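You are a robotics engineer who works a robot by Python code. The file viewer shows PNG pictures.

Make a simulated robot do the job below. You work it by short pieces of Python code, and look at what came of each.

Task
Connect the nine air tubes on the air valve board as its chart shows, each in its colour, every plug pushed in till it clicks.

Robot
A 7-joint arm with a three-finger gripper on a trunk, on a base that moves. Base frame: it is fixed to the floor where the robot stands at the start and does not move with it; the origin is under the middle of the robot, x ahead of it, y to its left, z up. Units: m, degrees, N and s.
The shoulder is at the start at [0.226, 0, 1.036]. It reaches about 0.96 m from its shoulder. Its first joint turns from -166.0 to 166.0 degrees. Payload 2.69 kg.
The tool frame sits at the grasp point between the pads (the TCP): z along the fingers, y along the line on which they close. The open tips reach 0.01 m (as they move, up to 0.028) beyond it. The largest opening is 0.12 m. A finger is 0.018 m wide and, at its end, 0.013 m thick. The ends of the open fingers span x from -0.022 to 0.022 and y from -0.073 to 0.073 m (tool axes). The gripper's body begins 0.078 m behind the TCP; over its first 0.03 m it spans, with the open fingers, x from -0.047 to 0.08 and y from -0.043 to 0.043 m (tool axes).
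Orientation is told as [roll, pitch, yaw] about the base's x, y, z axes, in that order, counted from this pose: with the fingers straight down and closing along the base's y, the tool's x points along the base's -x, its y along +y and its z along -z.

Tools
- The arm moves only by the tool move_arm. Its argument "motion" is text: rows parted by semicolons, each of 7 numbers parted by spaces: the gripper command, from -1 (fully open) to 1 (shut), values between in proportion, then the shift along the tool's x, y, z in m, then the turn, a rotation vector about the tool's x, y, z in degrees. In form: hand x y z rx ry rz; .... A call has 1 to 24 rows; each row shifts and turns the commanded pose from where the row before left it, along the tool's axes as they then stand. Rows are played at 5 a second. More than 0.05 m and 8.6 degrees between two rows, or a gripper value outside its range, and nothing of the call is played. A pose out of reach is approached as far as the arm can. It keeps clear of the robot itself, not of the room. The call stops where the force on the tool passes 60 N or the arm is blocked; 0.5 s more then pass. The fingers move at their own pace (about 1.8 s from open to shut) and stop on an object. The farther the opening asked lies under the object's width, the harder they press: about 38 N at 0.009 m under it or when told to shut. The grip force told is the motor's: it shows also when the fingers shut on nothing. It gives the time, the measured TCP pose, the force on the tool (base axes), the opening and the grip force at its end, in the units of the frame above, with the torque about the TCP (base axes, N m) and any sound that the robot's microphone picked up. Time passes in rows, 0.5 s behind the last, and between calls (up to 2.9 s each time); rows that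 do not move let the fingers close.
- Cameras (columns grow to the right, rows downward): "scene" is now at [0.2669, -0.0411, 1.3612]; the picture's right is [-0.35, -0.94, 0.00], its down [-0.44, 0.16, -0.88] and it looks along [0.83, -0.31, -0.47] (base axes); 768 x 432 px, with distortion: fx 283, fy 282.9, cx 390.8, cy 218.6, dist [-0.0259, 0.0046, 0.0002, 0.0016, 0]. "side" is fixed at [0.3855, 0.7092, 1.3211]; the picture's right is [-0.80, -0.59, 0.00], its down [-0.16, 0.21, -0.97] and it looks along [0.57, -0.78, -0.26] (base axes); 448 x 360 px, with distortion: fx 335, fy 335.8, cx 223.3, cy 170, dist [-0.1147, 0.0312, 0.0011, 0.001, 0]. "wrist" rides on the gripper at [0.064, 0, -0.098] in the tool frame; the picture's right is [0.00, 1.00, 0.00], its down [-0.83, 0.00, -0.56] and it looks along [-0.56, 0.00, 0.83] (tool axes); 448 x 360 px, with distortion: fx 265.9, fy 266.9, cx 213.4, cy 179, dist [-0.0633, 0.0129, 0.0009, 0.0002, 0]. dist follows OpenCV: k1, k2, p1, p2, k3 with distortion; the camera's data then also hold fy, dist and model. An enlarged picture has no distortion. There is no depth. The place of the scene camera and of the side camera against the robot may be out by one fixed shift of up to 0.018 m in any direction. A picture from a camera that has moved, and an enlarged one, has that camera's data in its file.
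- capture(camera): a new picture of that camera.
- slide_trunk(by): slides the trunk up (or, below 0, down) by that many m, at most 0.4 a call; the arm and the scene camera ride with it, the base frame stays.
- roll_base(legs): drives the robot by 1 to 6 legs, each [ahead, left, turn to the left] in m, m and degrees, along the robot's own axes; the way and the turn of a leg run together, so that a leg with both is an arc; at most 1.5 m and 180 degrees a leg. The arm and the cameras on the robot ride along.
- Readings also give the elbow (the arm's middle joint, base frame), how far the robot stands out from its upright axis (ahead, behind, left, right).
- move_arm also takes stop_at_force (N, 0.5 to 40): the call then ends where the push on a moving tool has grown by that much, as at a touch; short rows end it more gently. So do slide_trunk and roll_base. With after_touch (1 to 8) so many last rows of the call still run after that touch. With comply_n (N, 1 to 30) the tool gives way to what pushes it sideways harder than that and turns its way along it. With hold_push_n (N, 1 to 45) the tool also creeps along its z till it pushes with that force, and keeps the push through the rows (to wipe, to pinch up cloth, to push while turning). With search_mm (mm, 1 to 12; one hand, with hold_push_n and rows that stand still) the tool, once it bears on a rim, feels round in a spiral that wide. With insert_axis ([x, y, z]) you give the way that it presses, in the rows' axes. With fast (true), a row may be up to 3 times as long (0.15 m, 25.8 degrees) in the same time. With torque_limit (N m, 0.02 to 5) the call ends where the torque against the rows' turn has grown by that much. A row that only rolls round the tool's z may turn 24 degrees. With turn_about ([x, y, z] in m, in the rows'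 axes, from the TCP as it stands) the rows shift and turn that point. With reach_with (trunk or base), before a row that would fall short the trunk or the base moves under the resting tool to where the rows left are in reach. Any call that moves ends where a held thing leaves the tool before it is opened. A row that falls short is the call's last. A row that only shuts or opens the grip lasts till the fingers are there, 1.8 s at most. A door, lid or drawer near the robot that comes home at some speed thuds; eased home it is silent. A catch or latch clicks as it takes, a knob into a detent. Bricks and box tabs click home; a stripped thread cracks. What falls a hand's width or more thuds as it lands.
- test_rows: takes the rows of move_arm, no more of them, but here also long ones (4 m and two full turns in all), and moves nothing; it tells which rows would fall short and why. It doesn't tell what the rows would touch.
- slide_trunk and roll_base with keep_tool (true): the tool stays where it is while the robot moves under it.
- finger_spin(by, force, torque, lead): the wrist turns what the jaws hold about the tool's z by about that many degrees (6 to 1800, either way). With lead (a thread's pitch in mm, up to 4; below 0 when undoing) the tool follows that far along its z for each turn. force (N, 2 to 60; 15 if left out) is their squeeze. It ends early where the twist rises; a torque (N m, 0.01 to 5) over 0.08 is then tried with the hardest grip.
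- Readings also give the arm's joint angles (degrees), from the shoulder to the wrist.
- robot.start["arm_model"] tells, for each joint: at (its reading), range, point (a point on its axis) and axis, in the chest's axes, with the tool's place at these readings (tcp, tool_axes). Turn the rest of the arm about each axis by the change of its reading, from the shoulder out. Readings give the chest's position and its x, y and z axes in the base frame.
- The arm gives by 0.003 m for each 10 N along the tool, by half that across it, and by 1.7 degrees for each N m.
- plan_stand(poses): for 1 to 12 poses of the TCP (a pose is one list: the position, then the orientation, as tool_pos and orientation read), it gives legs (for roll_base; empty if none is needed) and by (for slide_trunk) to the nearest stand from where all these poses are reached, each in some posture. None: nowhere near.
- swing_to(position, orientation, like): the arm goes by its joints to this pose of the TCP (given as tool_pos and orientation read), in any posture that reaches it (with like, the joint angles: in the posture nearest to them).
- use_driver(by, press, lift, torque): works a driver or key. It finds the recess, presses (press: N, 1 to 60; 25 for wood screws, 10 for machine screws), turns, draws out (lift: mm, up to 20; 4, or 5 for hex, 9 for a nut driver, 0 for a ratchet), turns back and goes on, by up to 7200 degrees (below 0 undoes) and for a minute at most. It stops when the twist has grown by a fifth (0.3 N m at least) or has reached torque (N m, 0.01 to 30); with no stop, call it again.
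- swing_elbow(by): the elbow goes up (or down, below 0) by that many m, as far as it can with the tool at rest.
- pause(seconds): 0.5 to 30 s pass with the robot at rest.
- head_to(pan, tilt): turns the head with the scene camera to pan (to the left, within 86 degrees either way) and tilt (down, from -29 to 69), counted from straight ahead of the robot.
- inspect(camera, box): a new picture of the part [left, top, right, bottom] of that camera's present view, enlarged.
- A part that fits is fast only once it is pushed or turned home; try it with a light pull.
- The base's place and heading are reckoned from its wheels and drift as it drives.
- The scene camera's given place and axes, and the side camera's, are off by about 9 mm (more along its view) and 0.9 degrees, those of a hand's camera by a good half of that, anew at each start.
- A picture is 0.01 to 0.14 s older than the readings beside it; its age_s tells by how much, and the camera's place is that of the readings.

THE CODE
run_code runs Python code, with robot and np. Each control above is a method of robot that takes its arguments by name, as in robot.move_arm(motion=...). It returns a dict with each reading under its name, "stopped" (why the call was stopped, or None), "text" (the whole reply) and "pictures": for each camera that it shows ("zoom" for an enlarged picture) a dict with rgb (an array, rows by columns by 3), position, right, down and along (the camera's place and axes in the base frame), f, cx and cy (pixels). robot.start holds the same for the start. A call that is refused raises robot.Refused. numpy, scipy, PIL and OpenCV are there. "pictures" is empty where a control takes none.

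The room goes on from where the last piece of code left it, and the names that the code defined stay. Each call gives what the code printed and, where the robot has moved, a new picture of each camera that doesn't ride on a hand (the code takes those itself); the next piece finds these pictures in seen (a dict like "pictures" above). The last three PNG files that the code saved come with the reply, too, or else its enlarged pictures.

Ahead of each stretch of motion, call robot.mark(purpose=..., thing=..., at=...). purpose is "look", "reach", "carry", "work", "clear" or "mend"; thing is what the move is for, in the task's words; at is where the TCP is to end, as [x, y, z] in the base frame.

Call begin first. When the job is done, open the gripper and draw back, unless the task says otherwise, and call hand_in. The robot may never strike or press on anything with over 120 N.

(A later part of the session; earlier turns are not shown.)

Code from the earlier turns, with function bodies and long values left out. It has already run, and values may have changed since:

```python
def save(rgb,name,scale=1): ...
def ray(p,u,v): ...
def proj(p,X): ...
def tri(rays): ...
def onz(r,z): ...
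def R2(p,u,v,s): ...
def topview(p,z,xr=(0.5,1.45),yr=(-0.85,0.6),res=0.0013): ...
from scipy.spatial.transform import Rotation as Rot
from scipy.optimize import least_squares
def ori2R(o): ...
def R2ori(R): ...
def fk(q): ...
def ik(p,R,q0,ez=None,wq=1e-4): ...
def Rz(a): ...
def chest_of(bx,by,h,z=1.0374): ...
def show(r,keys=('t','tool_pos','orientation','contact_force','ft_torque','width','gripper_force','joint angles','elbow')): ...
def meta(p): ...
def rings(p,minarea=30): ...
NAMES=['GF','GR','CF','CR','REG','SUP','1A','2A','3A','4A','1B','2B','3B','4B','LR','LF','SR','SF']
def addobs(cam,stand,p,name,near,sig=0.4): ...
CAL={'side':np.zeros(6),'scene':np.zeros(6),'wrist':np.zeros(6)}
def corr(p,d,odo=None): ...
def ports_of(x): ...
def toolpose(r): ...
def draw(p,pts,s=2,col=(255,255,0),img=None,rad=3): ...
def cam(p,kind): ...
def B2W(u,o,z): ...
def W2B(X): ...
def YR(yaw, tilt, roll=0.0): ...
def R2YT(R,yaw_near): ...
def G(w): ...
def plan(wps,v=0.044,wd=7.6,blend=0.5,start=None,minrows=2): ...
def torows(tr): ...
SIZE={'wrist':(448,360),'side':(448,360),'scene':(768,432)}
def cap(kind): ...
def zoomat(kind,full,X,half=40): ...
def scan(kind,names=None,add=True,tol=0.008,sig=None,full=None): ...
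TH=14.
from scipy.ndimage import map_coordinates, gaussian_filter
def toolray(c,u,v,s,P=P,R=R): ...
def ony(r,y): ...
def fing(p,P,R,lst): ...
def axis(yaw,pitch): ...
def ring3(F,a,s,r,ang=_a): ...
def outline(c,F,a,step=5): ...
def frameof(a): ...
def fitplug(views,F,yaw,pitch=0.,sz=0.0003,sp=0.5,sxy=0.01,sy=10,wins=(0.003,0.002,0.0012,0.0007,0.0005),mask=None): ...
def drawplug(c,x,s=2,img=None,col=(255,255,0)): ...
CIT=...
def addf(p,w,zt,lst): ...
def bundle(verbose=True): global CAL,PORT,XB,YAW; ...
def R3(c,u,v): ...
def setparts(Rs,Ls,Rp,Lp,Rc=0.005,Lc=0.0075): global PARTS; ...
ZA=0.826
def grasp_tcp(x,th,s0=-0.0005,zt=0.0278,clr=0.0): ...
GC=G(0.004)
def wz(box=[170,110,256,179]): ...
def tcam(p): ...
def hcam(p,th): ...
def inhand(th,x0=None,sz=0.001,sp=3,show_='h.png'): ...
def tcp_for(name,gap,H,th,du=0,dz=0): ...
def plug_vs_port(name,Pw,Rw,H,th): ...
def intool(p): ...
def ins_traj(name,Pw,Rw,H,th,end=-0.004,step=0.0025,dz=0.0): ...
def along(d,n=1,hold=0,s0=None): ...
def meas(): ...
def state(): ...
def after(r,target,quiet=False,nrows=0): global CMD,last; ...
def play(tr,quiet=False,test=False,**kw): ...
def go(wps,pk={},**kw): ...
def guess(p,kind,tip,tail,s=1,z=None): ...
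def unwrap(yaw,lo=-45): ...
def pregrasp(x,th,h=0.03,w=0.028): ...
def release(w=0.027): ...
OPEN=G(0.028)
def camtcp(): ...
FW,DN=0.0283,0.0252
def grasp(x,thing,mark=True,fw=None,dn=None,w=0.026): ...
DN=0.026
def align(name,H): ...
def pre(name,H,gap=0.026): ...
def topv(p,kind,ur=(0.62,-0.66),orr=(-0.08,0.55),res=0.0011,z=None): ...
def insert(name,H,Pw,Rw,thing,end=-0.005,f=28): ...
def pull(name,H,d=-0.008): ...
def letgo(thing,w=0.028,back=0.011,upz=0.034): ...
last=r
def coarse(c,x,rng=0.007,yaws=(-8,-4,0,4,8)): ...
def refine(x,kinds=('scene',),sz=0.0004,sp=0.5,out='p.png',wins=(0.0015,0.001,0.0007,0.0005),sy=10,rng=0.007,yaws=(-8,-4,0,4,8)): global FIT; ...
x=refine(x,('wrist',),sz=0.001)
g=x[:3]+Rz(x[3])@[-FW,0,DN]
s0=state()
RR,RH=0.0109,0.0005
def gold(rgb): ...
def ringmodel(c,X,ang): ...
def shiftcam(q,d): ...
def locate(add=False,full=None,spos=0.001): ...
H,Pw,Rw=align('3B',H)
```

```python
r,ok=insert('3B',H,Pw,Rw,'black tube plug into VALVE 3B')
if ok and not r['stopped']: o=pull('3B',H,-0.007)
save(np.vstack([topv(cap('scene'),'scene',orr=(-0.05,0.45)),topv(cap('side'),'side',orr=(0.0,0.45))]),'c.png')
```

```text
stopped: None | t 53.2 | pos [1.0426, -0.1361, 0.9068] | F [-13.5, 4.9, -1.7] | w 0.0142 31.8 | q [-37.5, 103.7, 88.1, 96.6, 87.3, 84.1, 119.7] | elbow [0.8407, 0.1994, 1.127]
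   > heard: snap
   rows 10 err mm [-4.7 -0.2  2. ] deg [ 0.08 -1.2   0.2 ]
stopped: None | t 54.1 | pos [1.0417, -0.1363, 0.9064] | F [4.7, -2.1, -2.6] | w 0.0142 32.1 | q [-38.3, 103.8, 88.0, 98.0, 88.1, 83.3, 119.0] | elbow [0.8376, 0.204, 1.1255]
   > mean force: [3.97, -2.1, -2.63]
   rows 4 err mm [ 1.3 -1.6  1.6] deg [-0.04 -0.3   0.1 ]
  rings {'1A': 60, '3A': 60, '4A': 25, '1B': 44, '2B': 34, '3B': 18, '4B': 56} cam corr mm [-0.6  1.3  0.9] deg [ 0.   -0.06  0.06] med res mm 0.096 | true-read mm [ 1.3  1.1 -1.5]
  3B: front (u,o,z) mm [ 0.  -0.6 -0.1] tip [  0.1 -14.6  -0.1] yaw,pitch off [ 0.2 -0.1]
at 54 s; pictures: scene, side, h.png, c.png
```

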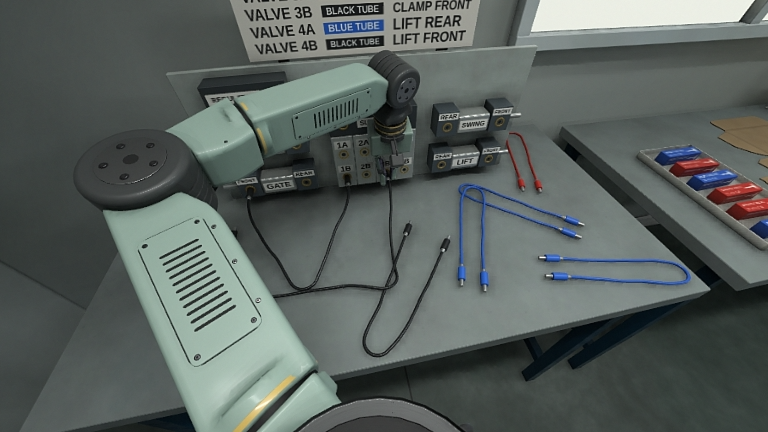

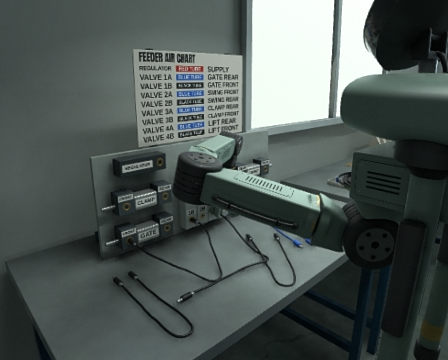

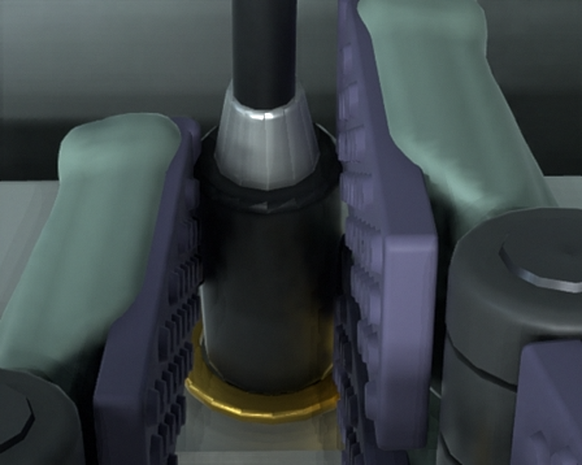

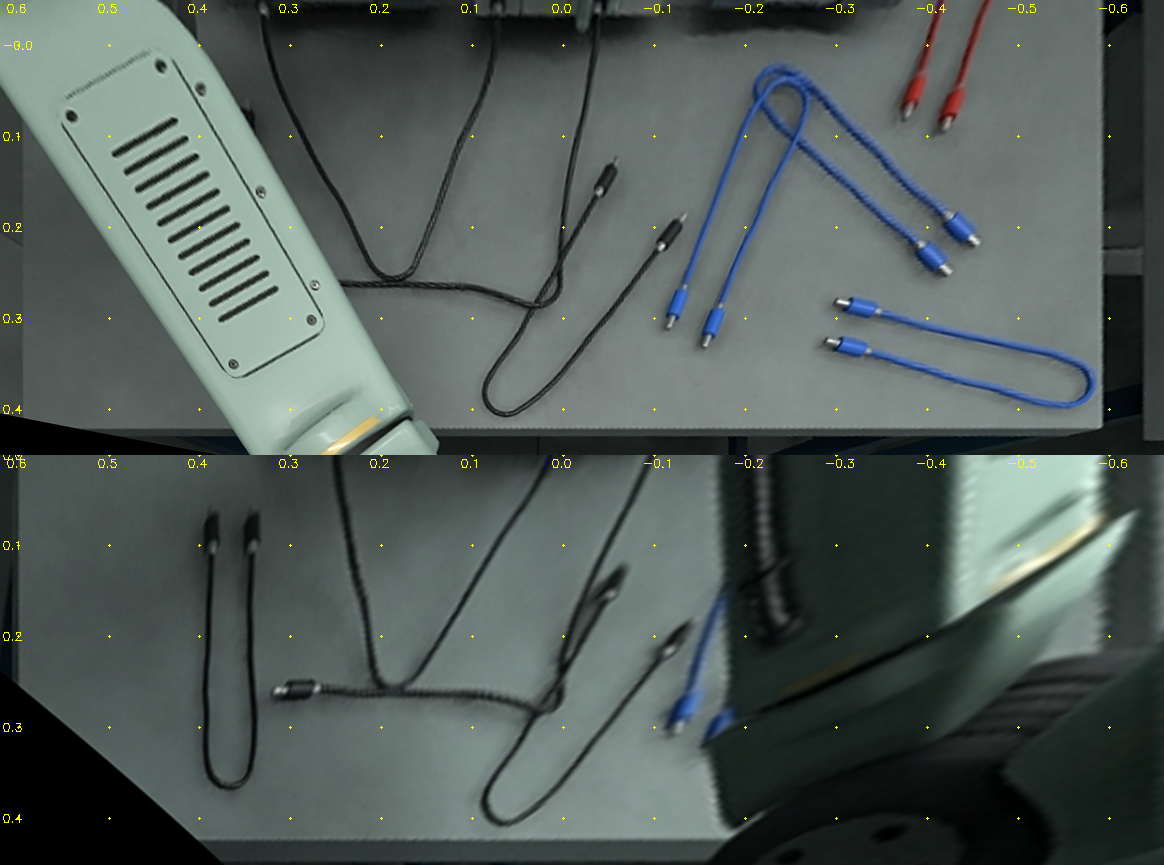

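```python
a=robot.inspect(camera='scene',box=[330,215,458,305])['pictures']['zoom']
b=robot.inspect(camera='side',box=[225,222,305,286])['pictures']['zoom']
save(a['rgb'],'a.png',1.5);save(b['rgb'],'b.png',2)
```

```text
at 54 s; pictures: a.png, b.png
```

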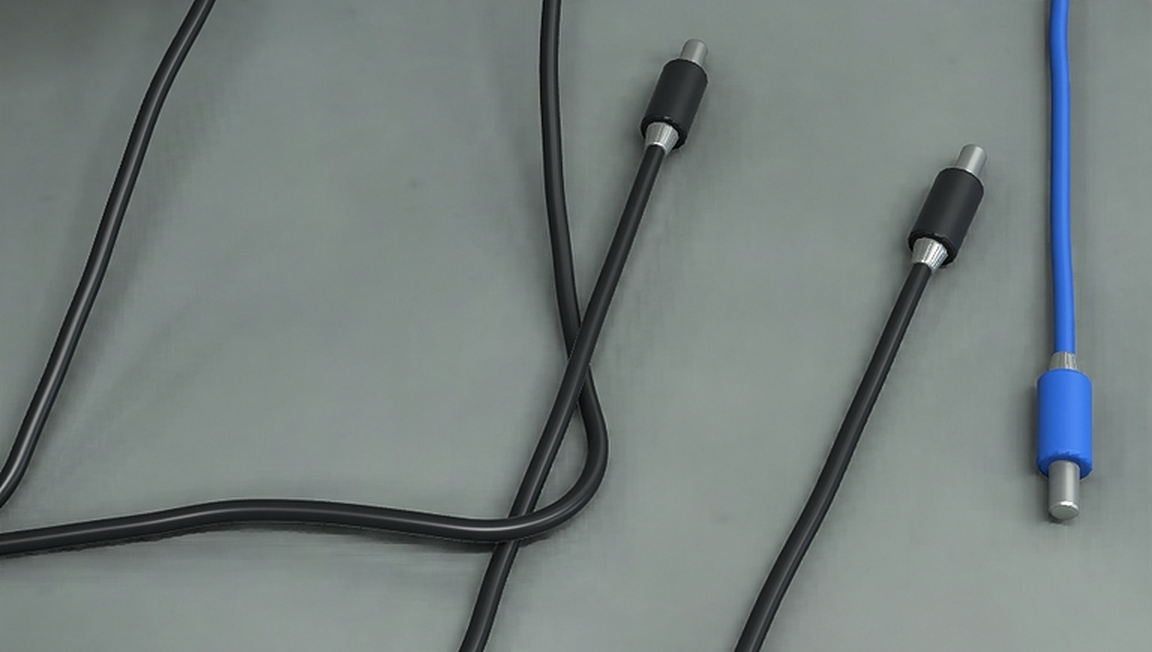

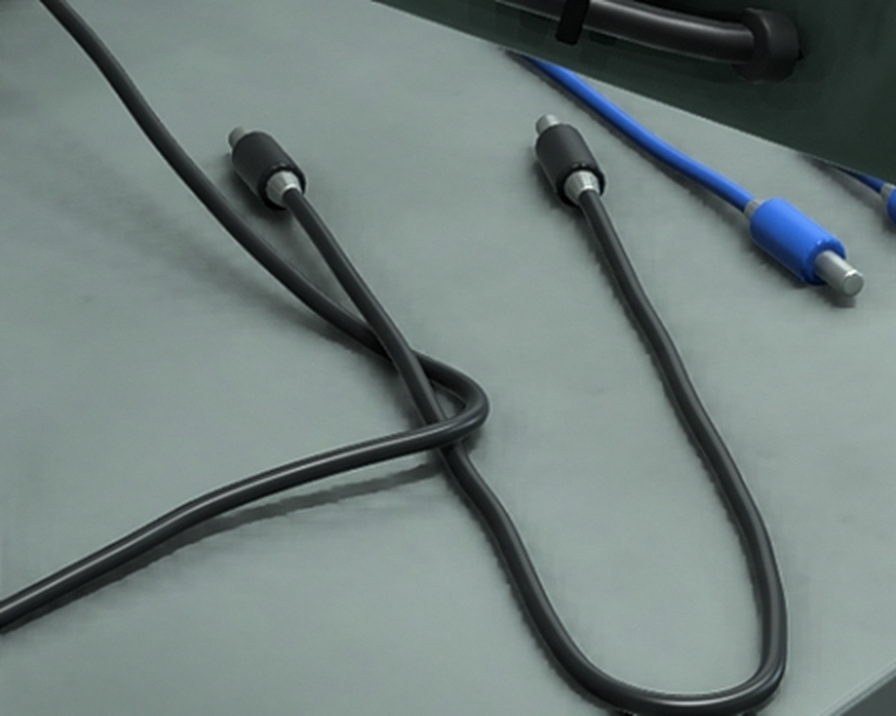

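```python
x=guess(a,'scene',(696,45),(657,148),1.5);x=refine(x,('scene','side'),sz=0.003,sp=5,out='p0.png')
r=letgo('black tube plug in VALVE 3B')
robot.mark(purpose='reach',thing='third black tube, first plug',at=list(grasp_tcp(x,TH)))
def pregrasp(x,th,h=0.03,w=0.028,yaw=None):
    M=Rz(x[3])@Rot.from_euler('y',-x[4],degrees=True).as_matrix();g=x[:3]+M@np.array([-FW,0,DN])
    return [*(g+[0,0,h]),unwrap(x[3],-100) if yaw is None else yaw,th+x[4],0,G(w)]
pg=pregrasp(x,TH,h=0.035,w=0.024)
r=go([[*(np.array(pg[:3])+[0.01,0,0.045]),-28,TH,0,G(0.024)],pg])
x=refine(x,('wrist','side'),sz=0.002,sp=3)
save(cap('wrist')['rgb'],'a.png',2)
```

```text
plug [  0.9272  -0.1431   0.8255 -39.3341  -4.7799] board(u,o) [-0.052   0.1403] {'inl': 0.92, 'found': [np.float64(0.97), np.float64(0.95)], 'med': 0.1, 'ok': True} moved mm [-0.8  0.6 -0.5]
stopped: None | t 55.2 | pos [1.0324, -0.1332, 0.9412] | F [0.5, 0.7, 0.1] | w 0.0286 0.0 | q [-39.1, 106.5, 84.8, 98.5, 85.0, 85.8, 119.0] | elbow [0.8308, 0.2053, 1.1398]
   rows 3 err mm [ 1.4 -0.2  2.4] deg [-0.07 -0.2   0.  ]
stopped: None | t 56.8 | pos [0.9071, -0.1261, 0.8887] | F [-0.6, -0.1, 0.6] | w 0.0243 0.0 | q [-47.0, 101.1, 82.8, 121.0, 83.5, 84.0, 133.3] | elbow [0.8149, 0.2528, 1.1109]
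   rows 6 err mm [ 0.1  0.5 -0.1] deg [-0.08 -0.02 -0.1 ]
  plug [  0.9281  -0.1444   0.8246 -39.5611  -5.1688] board(u,o) [-0.0531  0.1391] {'inl': 0.9, 'found': [np.float64(0.96), np.float64(1.0)], 'med': 0.086, 'ok': True} moved mm [ 0.9 -1.4 -0.8]
at 57 s; pictures: scene, side, p0.png, p.png, a.png
```

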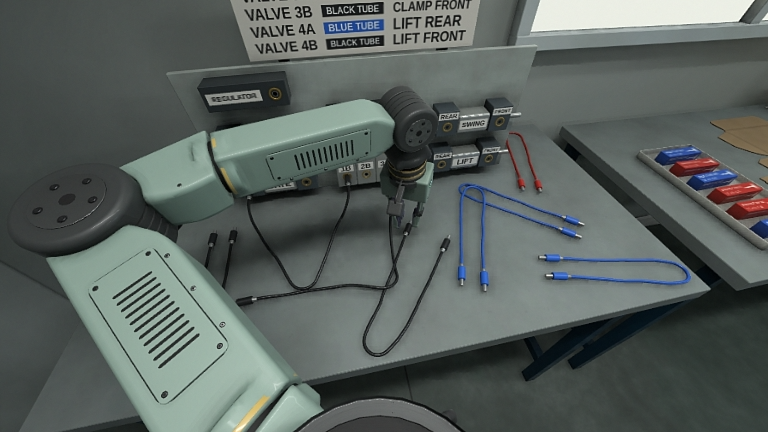

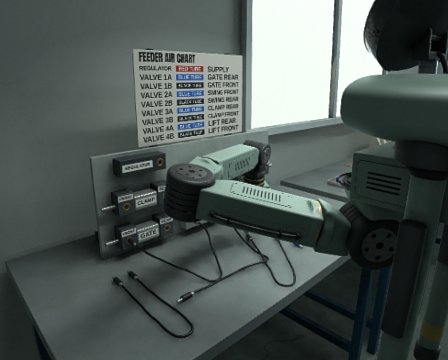

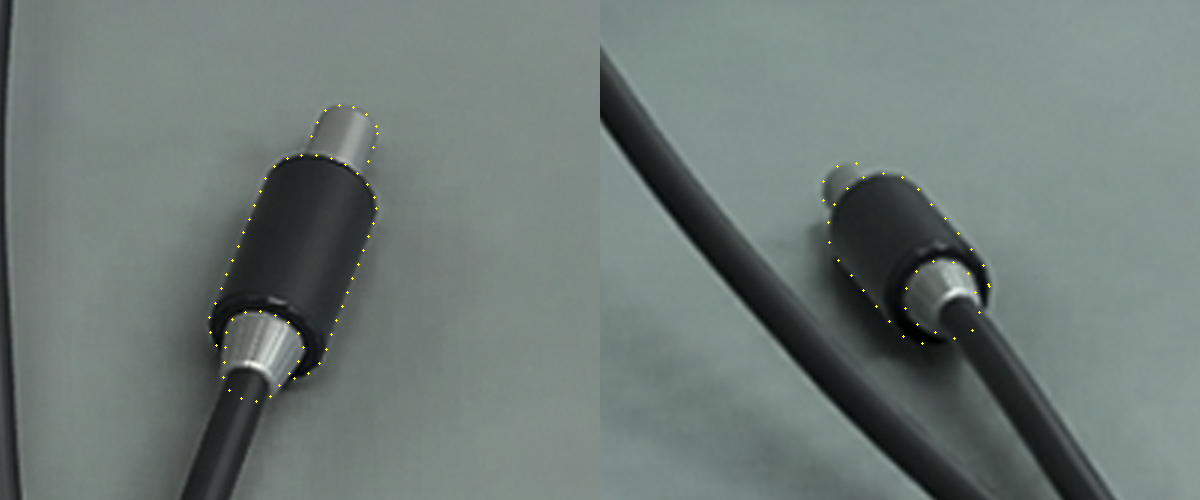

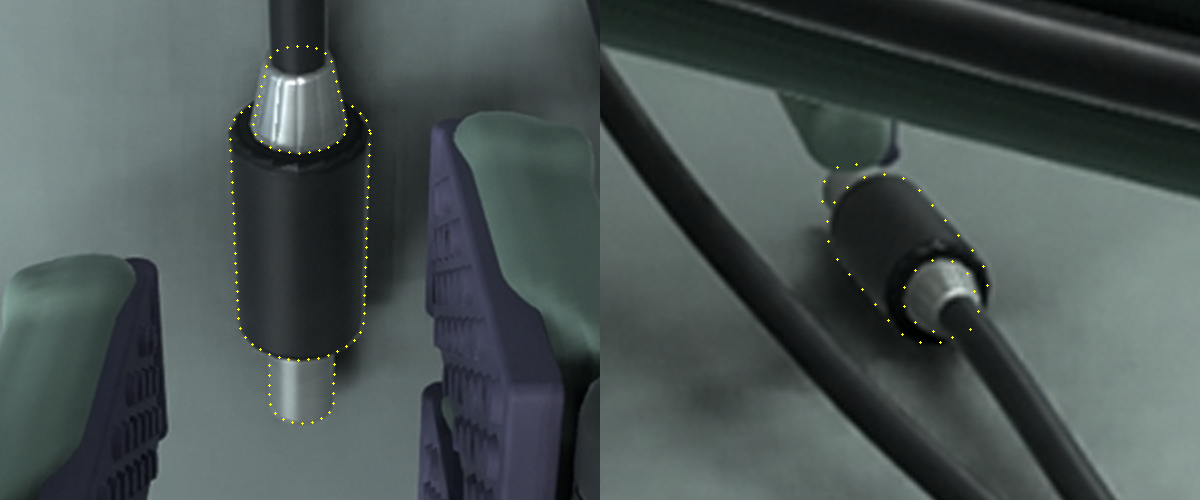

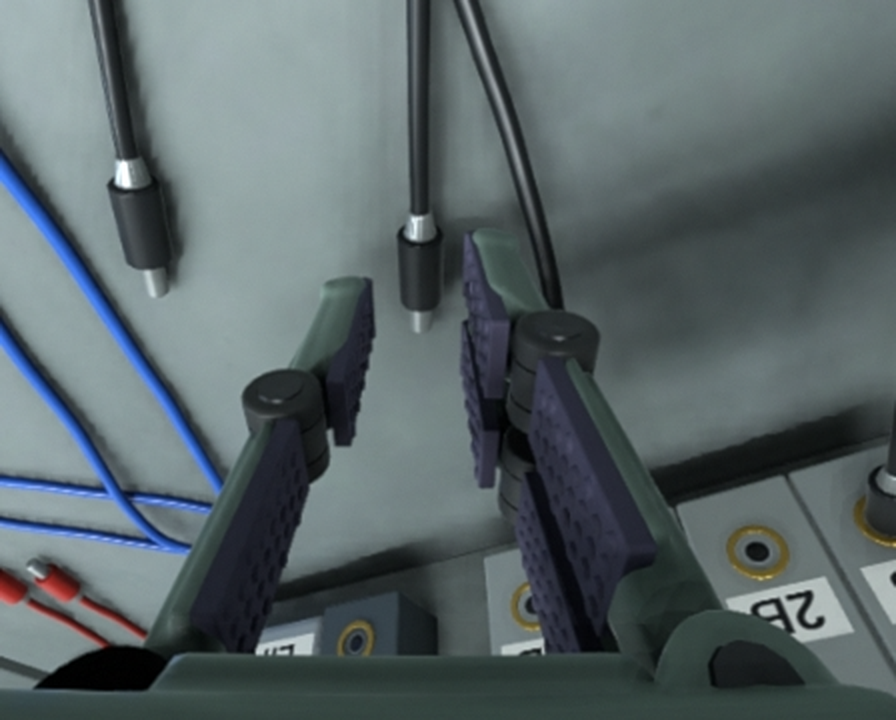

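```python
x[4]=-5.0
xw=refine(x,('wrist',),sz=0.001,sp=0.3,rng=0,out=None)
H=grasp(xw,'third black tube, first plug',w=0.024,dn=0.0245)
assert 0.0125<last['width']<0.016
robot.mark(purpose='carry',thing='black tube plug to VALVE 2B',at=list(pre('2B',H,0)[:3]))
s0=state()
r=go([[*(s0[:3]+[0,0,0.06]),s0[3]+4,TH-2,0,GC],[*B2W(0.022,0.115,0.925),-10,TH,0,GC],[*B2W(0.024,0.075,0.906),-10,TH,0,GC],pre('2B',H)],pk=dict(v=0.03))
H,Pw,Rw=align('2B',H)
```

```text
plug [  0.9282  -0.1444   0.8246 -39.6154  -4.9941] board(u,o) [-0.0531  0.1391] {'inl': 0.96, 'found': [np.float64(0.94)], 'med': 0.037, 'ok': True} moved mm [0.1 0.  0. ]
  cam-implied minus cmd mm [-0.3 -0.7 -0.9]
stopped: None | t 58.8 | pos [0.9077, -0.1278, 0.8528] | F [-0.2, 0.2, -0.4] | w 0.014 32.7 | q [-46.1, 99.0, 87.4, 121.4, 87.4, 81.9, 133.0] | elbow [0.8214, 0.2486, 1.0928]
   > mean force: [0.1, -0.23, 0.05]
   rows 6 err mm [-0.4  0.   1.3] deg [-0.03 -0.51  0.4 ]
  in hand [ 0.0285 -0.0003 -0.0245 -0.367   0.8738] {'inl': 0.88, 'found': [np.float64(0.64)], 'med': 0.072}
stopped: None | t 61.0 | pos [1.025, -0.0823, 0.9016] | F [-0.5, -0.1, -0.9] | w 0.014 32.1 | q [-47.2, 103.1, 86.1, 105.8, 88.4, 83.0, 119.5] | elbow [0.8146, 0.2565, 1.1215]
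   rows 9 err mm [ 0.   1.  -1.3] deg [-0.37  0.   -0.1 ]
  in hand [ 0.0285 -0.0003 -0.0244 -0.4377  1.0184] {'inl': 0.92, 'found': [np.float64(0.66)], 'med': 0.07}
  rings {'GR': 60, '2A': 43, '4A': 60, '2B': 44, '3B': 17, '4B': 60} cam corr mm [ 1.2  0.7 -1.7] deg [ 0.05  0.   -0.09] med res mm 0.104 | true-read mm [ 0.6 -0.3  0.2]
  2B: front (u,o,z) mm [ 0.7 25.5 -1. ] tip [ 0.6 11.5 -0.8] yaw,pitch off [-0.2  1.1]
at 61 s; pictures: scene, side, h.png
```

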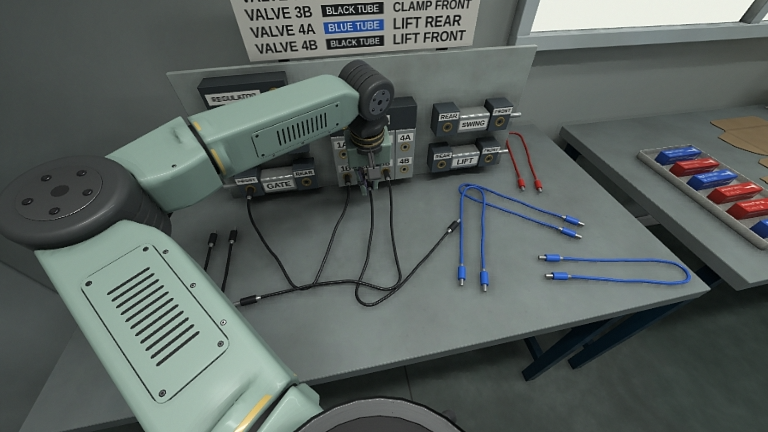

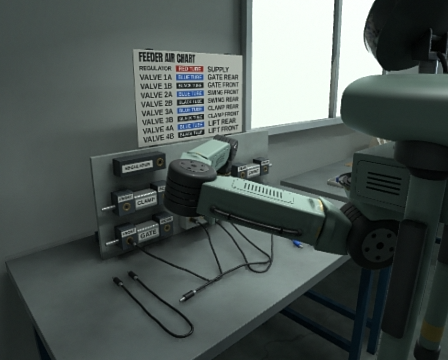

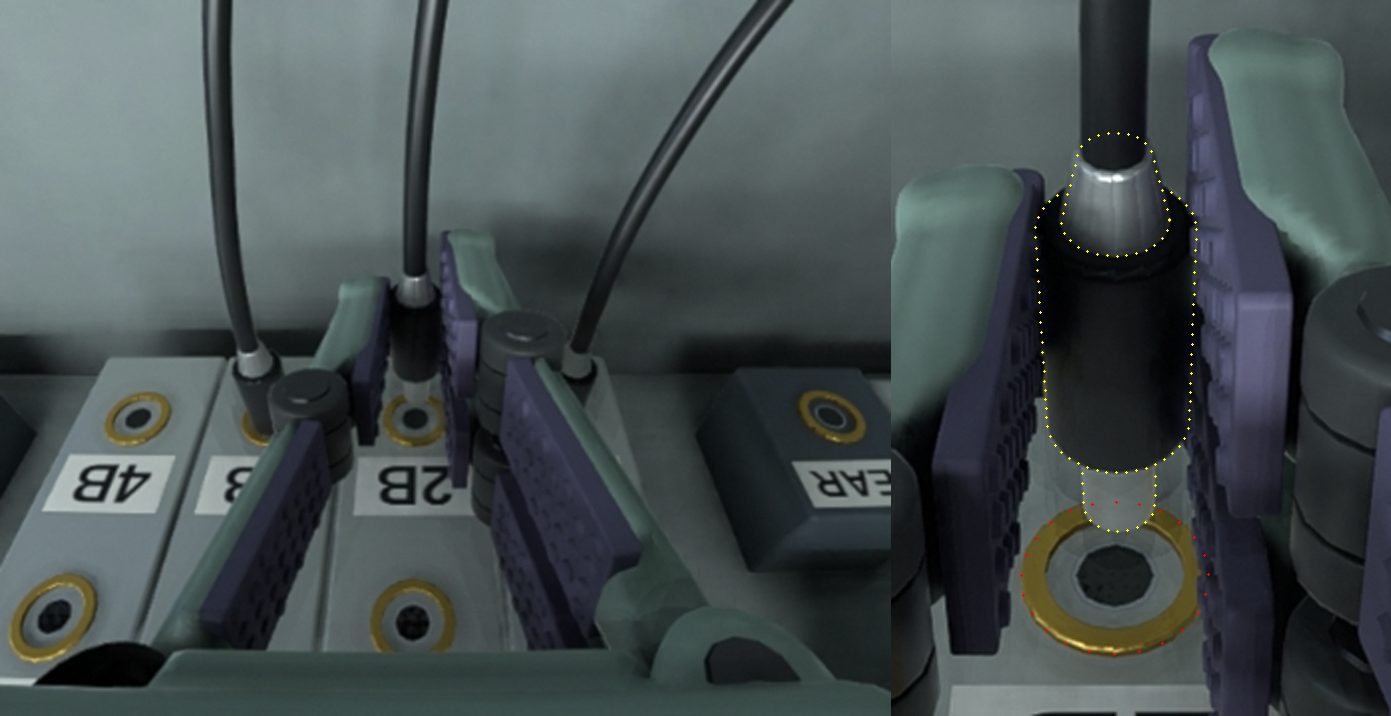

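```python
r,ok=insert('2B',H,Pw,Rw,'black tube plug into VALVE 2B')
if ok and not r['stopped']: o=pull('2B',H,-0.0075)
a=robot.inspect(camera='scene',box=[225,170,505,330])['pictures']['zoom'];save(a['rgb'],'a.png',1.6)
```

```text
stopped: None | t 63.3 | pos [1.0511, -0.0889, 0.9024] | F [-13.9, 4.2, -4.1] | w 0.014 31.9 | q [-43.8, 102.9, 87.2, 98.7, 87.7, 83.8, 123.2] | elbow [0.8232, 0.2348, 1.1174]
   > heard: snap
   rows 10 err mm [-4.4 -0.1 -0.4] deg [-0.39 -1.1   0.1 ]
stopped: None | t 64.2 | pos [1.0514, -0.0895, 0.904] | F [5.1, -0.5, -5.4] | w 0.014 32.1 | q [-44.4, 103.0, 87.1, 100.1, 88.6, 83.1, 122.2] | elbow [0.8196, 0.237, 1.1202]
   > mean force: [4.66, -0.43, -5.31]
   rows 4 err mm [ 3.2 -2.   1.2] deg [-0.09 -0.1   0.1 ]
  rings {'GR': 38, '2A': 60, '3A': 24, '1B': 20, '2B': 18, '3B': 36, '4B': 60} cam corr mm [-1.2 -0.1 -0.1] deg [0.05 0.05 0.06] med res mm 0.111 | true-read mm [-0.1  1.3 -1.5]
  2B: front (u,o,z) mm [ 0.  -0.7 -0.4] tip [  0.  -14.7  -0.1] yaw,pitch off [0.2 1. ]
at 64 s; pictures: scene, side, h.png, a.png
```

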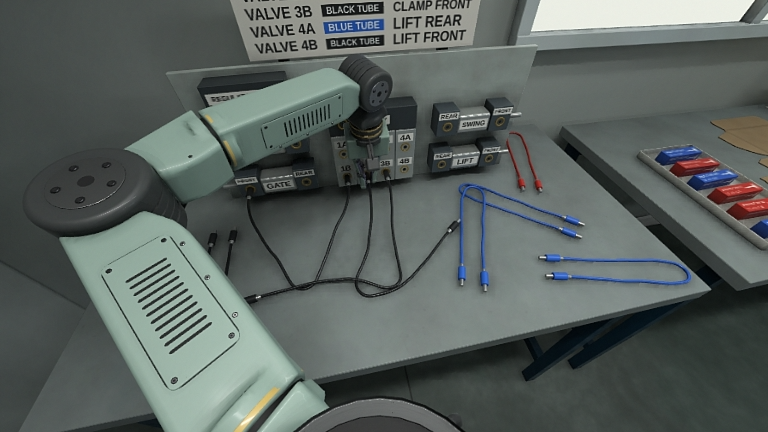

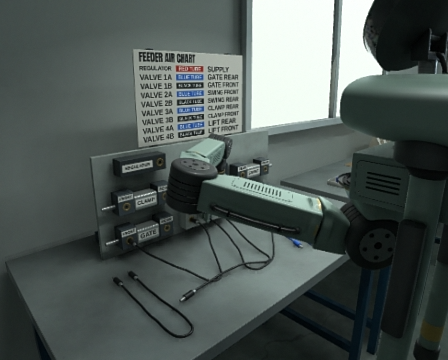

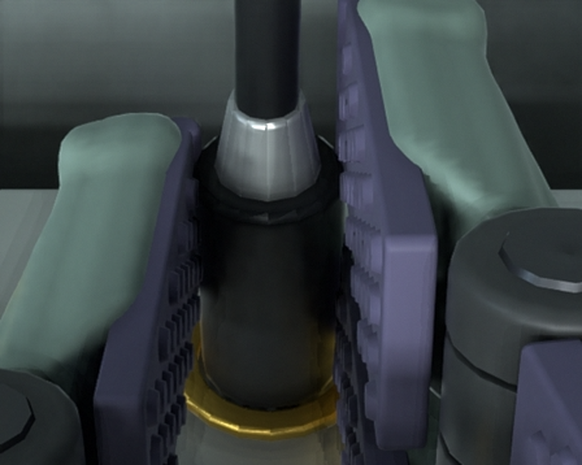

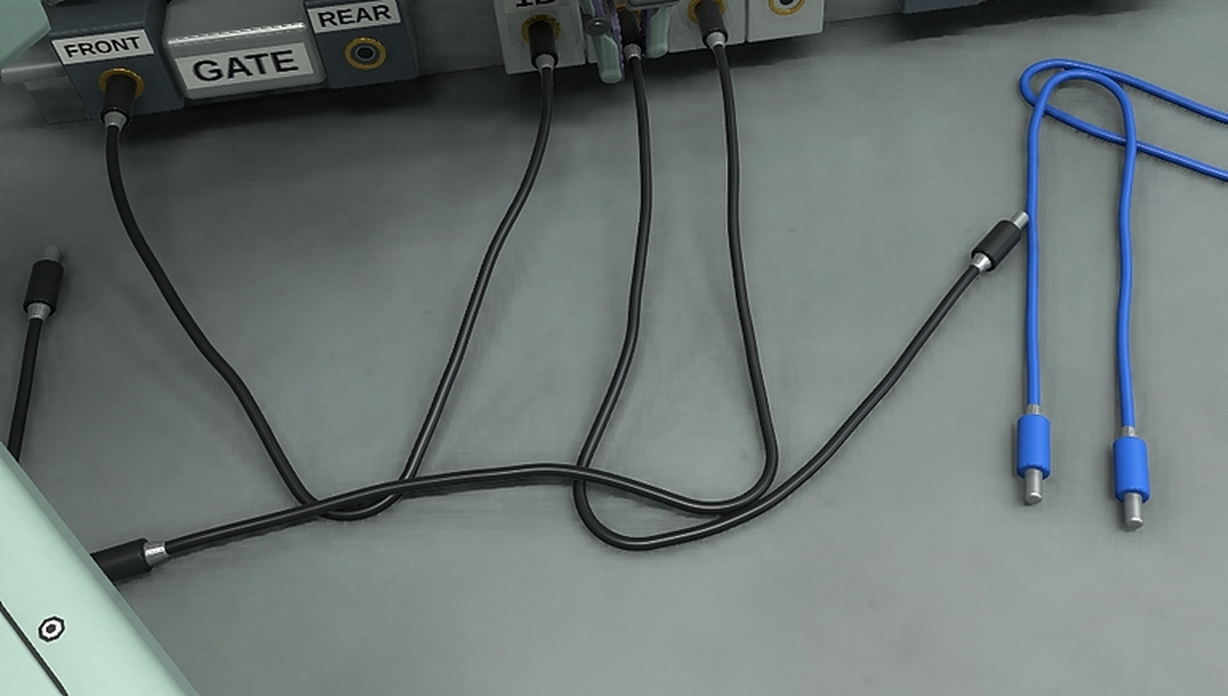

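```python
x=guess(seen['side'],'side',(179.5,302),(195,291));x=refine(x,('side',),sz=0.0005,sp=3,out='p0.png')
r=letgo('black tube plug in VALVE 2B')
robot.mark(purpose='reach',thing='second black tube, second plug',at=list(grasp_tcp(x,TH)))
pg=pregrasp(x,TH)
r=go([[*B2W(0.07,0.13,0.96),5,TH,0,OPEN],[*(np.array(pg[:3])+[0.01,-0.02,0.04]),pg[3]-12,TH,0,OPEN],pg])
x=refine(x,('wrist',),sz=0.001,sp=3)
save(cap('wrist')['rgb'],'a.png',2)
```

```text
plug [ 0.8642  0.2264  0.826  96.5346  1.1176] board(u,o) [0.3007 0.2672] {'inl': 0.67, 'found': [np.float64(0.93)], 'med': 0.165, 'ok': False} moved mm [-0.7 -2.8  0. ]
stopped: None | t 65.2 | pos [1.0399, -0.088, 0.938] | F [-0.9, 0.1, 0.1] | w 0.0285 0.2 | q [-45.4, 105.6, 83.8, 100.8, 85.5, 85.6, 122.1] | elbow [0.8143, 0.2402, 1.136]
   rows 3 err mm [ 1.1 -2.2  1.2] deg [-0.09  0.    0.1 ]
stopped: None | t 68.9 | pos [0.8669, 0.1988, 0.882] | F [-0.6, -0.3, -1.3] | w 0.0285 0.1 | q [-87.1, 108.2, 86.2, 128.8, 81.5, 94.5, 31.3] | elbow [0.6277, 0.3986, 1.1533]
   rows 16 err mm [-0.6  1.   0.6] deg [-0.01  0.18 -0.29]
  plug [ 0.8684  0.2269  0.8256 87.1653 -1.6105] board(u,o) [0.3019 0.2632] {'inl': 0.9, 'found': [np.float64(0.9)], 'med': 0.081, 'ok': True} moved mm [ 4.2  0.5 -0.4]
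at 69 s; pictures: scene, side, p0.png, p.png, a.png
```

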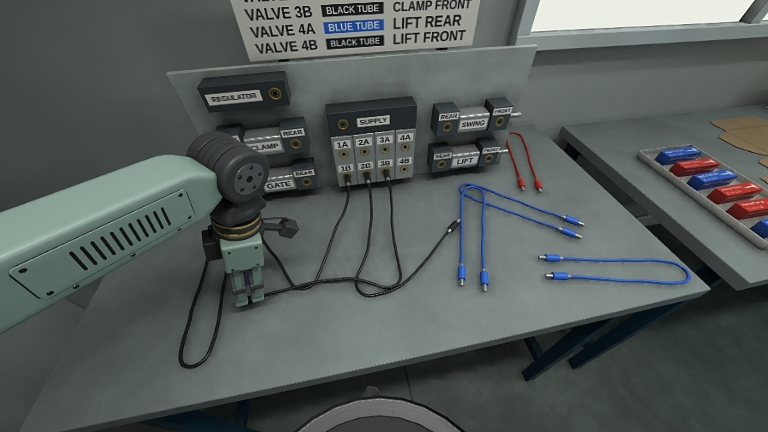

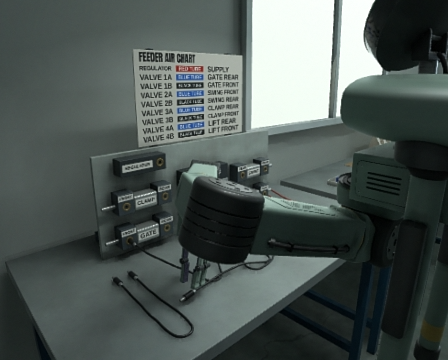

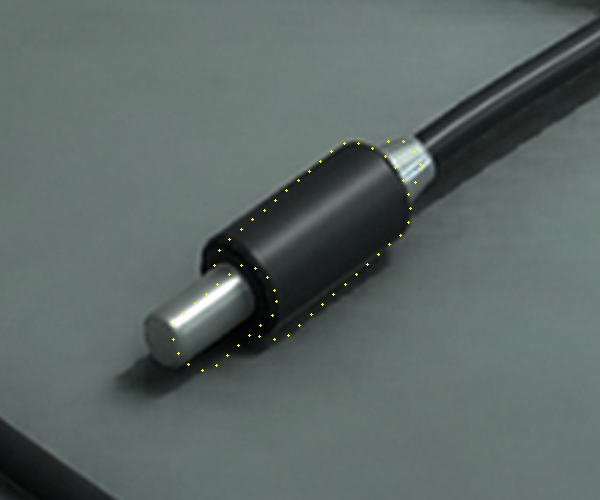

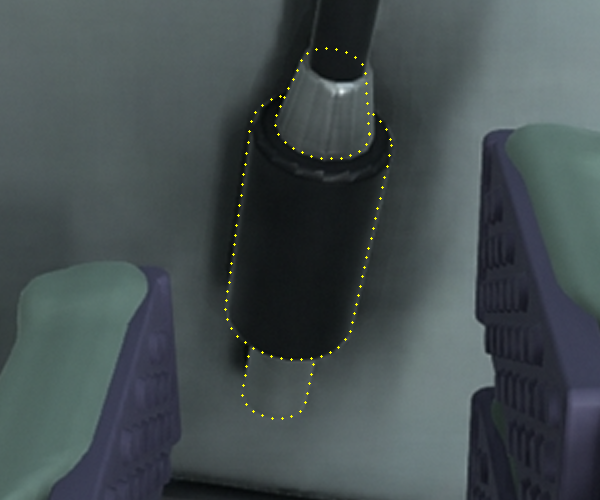

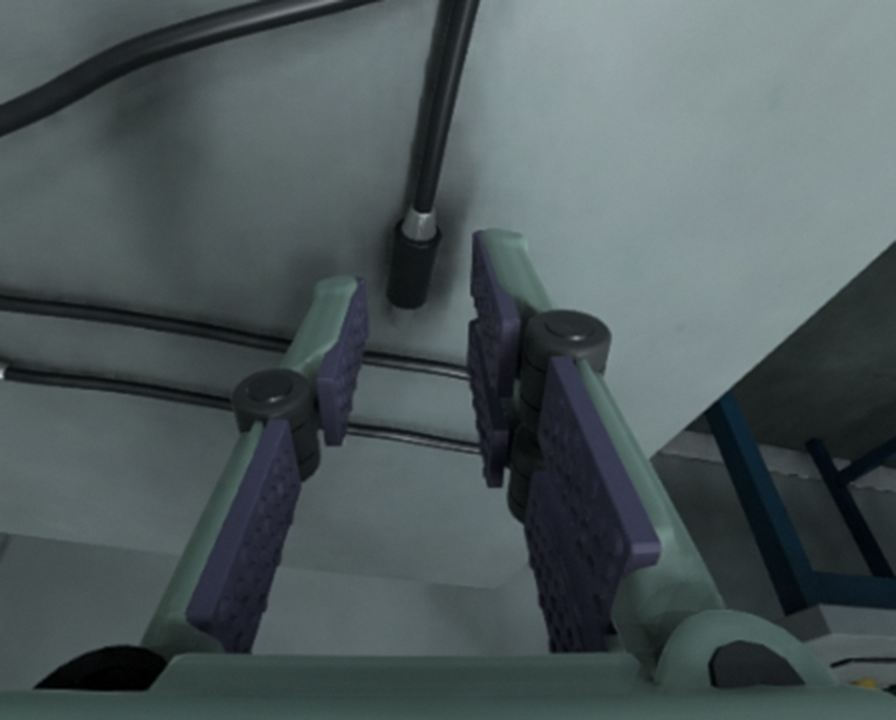

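```python
a=robot.inspect(camera='wrist',box=[360,280,448,351])['pictures']['zoom'];save(a['rgb'],'a.png',2)
for uv in ((430,325),(410,315)): X=onz(ray(cam(cap('wrist'),'wrist'),*uv),0.82);print(X,W2B(X))
```

```text
[0.2609 0.7485 0.82  ] [0.7086 0.953  0.82  ]
[0.3857 0.6575 0.82  ] [0.6409 0.8141 0.82  ]
at 69 s; pictures: a.png
```

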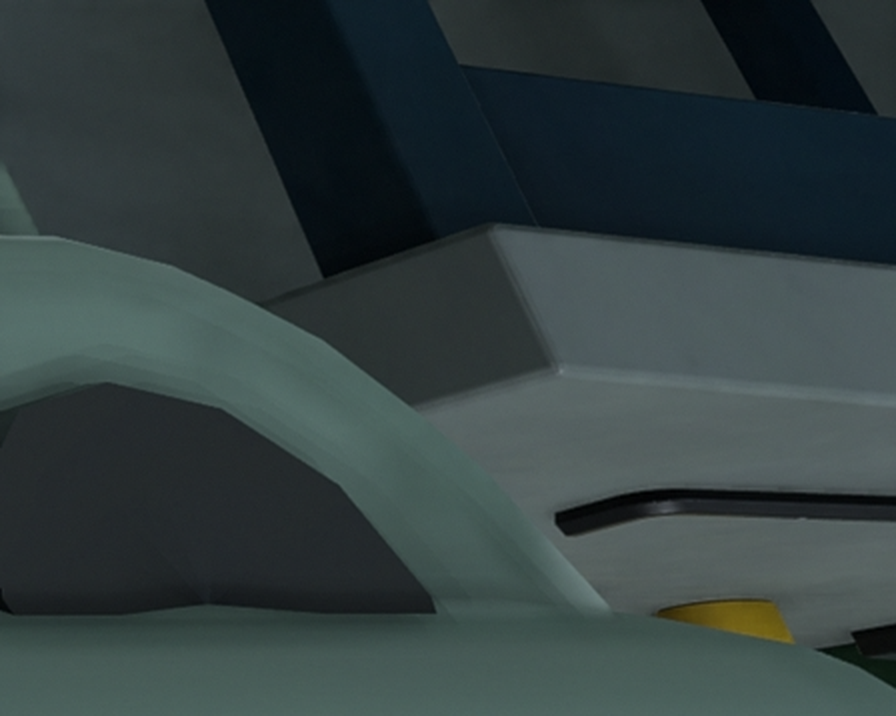

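```python
x[4]=-1.0
H=grasp(x,'second black tube, second plug',dn=0.0258)
assert 0.0125<last['width']<0.016
robot.mark(purpose='carry',thing='black tube plug to CLAMP FRONT',at=list(pre('CF',H,0)[:3]))
s0=state()
r=go([[*(s0[:3]+[0.005,-0.005,0.05]),s0[3]-6,TH,0,GC],[*B2W(0.29,0.12,1.005),5,TH,0,GC],pre('CF',H)],pk=dict(v=0.036))
H,Pw,Rw=align('CF',H)
```

```text
cam-implied minus cmd mm [-0.6 -1.3  0.7]
stopped: None | t 70.9 | pos [0.8659, 0.1998, 0.8523] | F [-0.6, -0.1, 1.3] | w 0.014 33.3 | q [-88.6, 104.8, 89.1, 130.5, 86.2, 91.2, 40.5] | elbow [0.6205, 0.4065, 1.1276]
   > mean force: [-0.67, 0.21, 1.96]
   rows 6 err mm [-1.1  0.7  0.4] deg [-0.15 -0.2   0.49]
  in hand [ 0.0282 -0.0003 -0.0257 -0.5339 -1.2074] {'inl': 0.91, 'found': [np.float64(0.64)], 'med': 0.106}
stopped: None | t 74.3 | pos [1.074, 0.1872, 1.0075] | F [-0.2, -0.3, -0.4] | w 0.0143 33.4 | q [-70.7, 102.6, 72.9, 89.6, 82.5, 94.0, 156.9] | elbow [0.712, 0.3583, 1.1255]
   rows 15 err mm [ 0.2 -1.1 -1.7] deg [ 0.04 -0.2  -0.19]
  in hand [ 0.0282 -0.0002 -0.0257  0.1392 -1.1569] {'inl': 0.9, 'found': [np.float64(0.68)], 'med': 0.077}
  rings {'GF': 30, 'GR': 60, 'CF': 47, 'CR': 60} cam corr mm [-1.   0.6 -2. ] deg [ 0.01 -0.05  0.  ] med res mm 0.134 | true-read mm [-0.   1.6  0.6]
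  CF: front (u,o,z) mm [ 0.7 26.  -1. ] tip [ 1.  12.  -1.3] yaw,pitch off [ 1.1 -1.2]
at 75 s; pictures: scene, side, h.png
```

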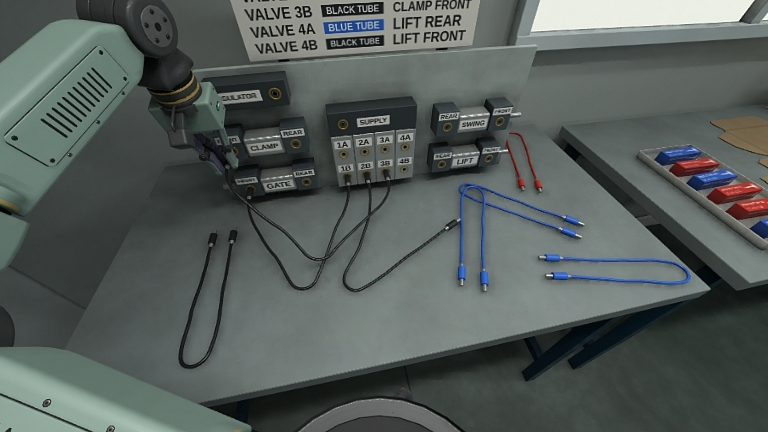

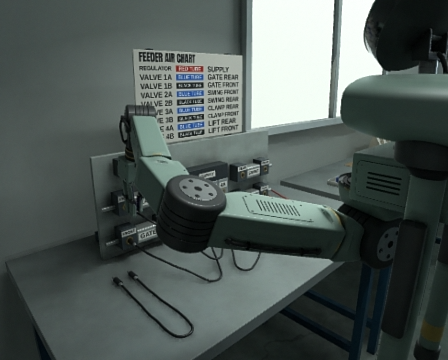

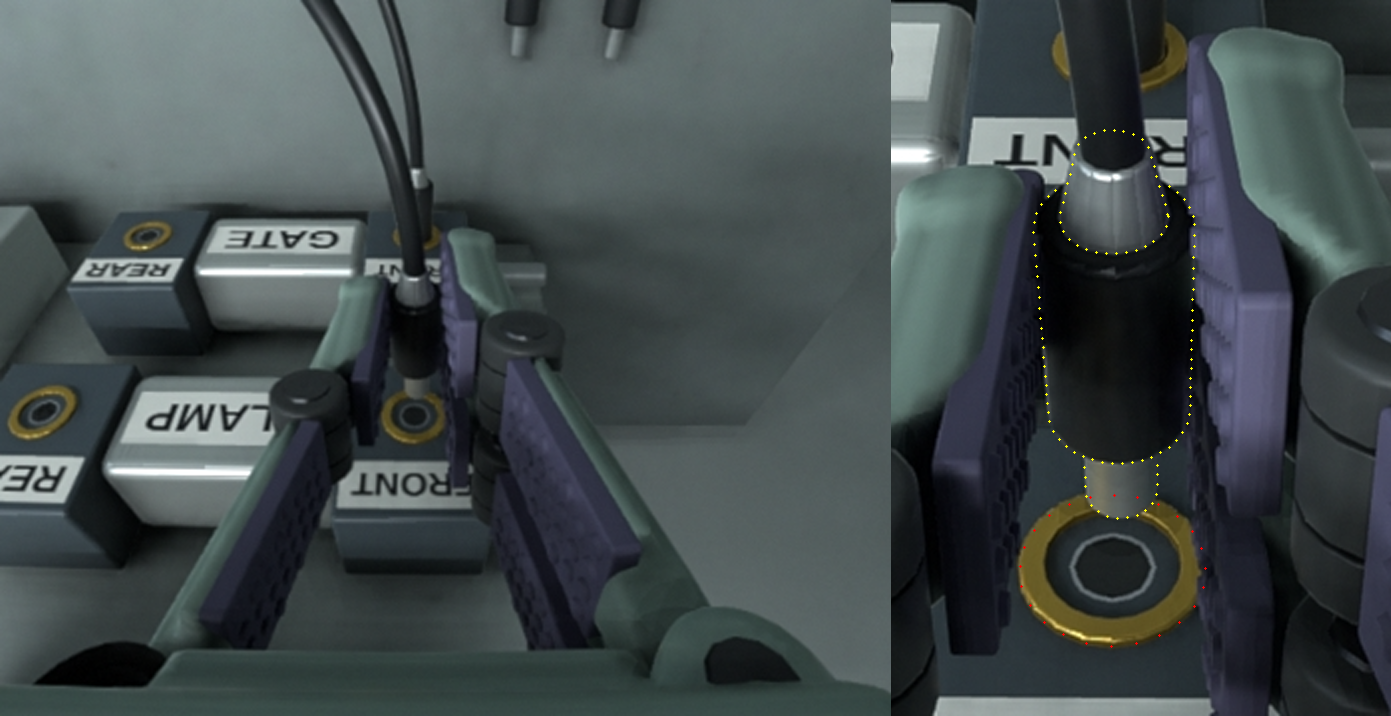

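```python
r,ok=insert('CF',H,Pw,Rw,'black tube plug into CLAMP FRONT')
if ok and not r['stopped']:
    o=pull('CF',H,-0.0075)
    if o[0][1]<0.001:
        r=letgo('black tube plug in CLAMP FRONT')
        robot.mark(purpose='look',thing='missing blue tube',at=list(state()[:3]))
        r=robot.head_to(pan=86,tilt=36);last=r
        p=cap('scene');HdL=p;save(np.clip((p['rgb']/255.)**0.7*255,0,255),'a.png',1.8)
```

```text
stopped: None | t 77.4 | pos [1.1002, 0.1824, 1.0096] | F [-15.7, 1.0, -1.3] | w 0.0143 33.1 | q [-65.9, 103.1, 74.5, 82.7, 83.1, 94.5, 160.4] | elbow [0.7369, 0.3407, 1.1283]
   > heard: snap
   rows 10 err mm [-4.2 -0.6  0.5] deg [-0.27 -0.9   0.29]
stopped: None | t 78.2 | pos [1.1011, 0.1834, 1.0106] | F [3.3, -0.7, -1.2] | w 0.0143 32.7 | q [-67.0, 102.9, 74.1, 84.4, 83.6, 93.4, 159.7] | elbow [0.7344, 0.346, 1.1279]
   > mean force: [3.06, -1.49, -1.74]
   rows 4 err mm [ 4.1 -0.9  1.5] deg [-0.34  0.3   0.39]
  rings {'GF': 22, 'GR': 60, 'CF': 19, 'CR': 34} cam corr mm [-1.8  0.2 -1.3] deg [ 0.02 -0.14 -0.  ] med res mm 0.094 | true-read mm [-1.8  0.3 -1.6]
  CF: front (u,o,z) mm [-0.1 -0.   0.1] tip [ -0.1 -14.   -0.1] yaw,pitch off [ 0.  -0.8]
stopped: None | t 79.3 | pos [1.0898, 0.1853, 1.0441] | F [-0.6, -0.5, 0.4] | w 0.0286 0.0 | q [-67.4, 105.5, 71.7, 83.5, 81.3, 96.0, 160.0] | elbow [0.7289, 0.3426, 1.1443]
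   rows 3 err mm [ 2.1 -0.7  1. ] deg [-0.34  0.3   0.39]
at 81 s; pictures: scene, side, h.png, a.png
```

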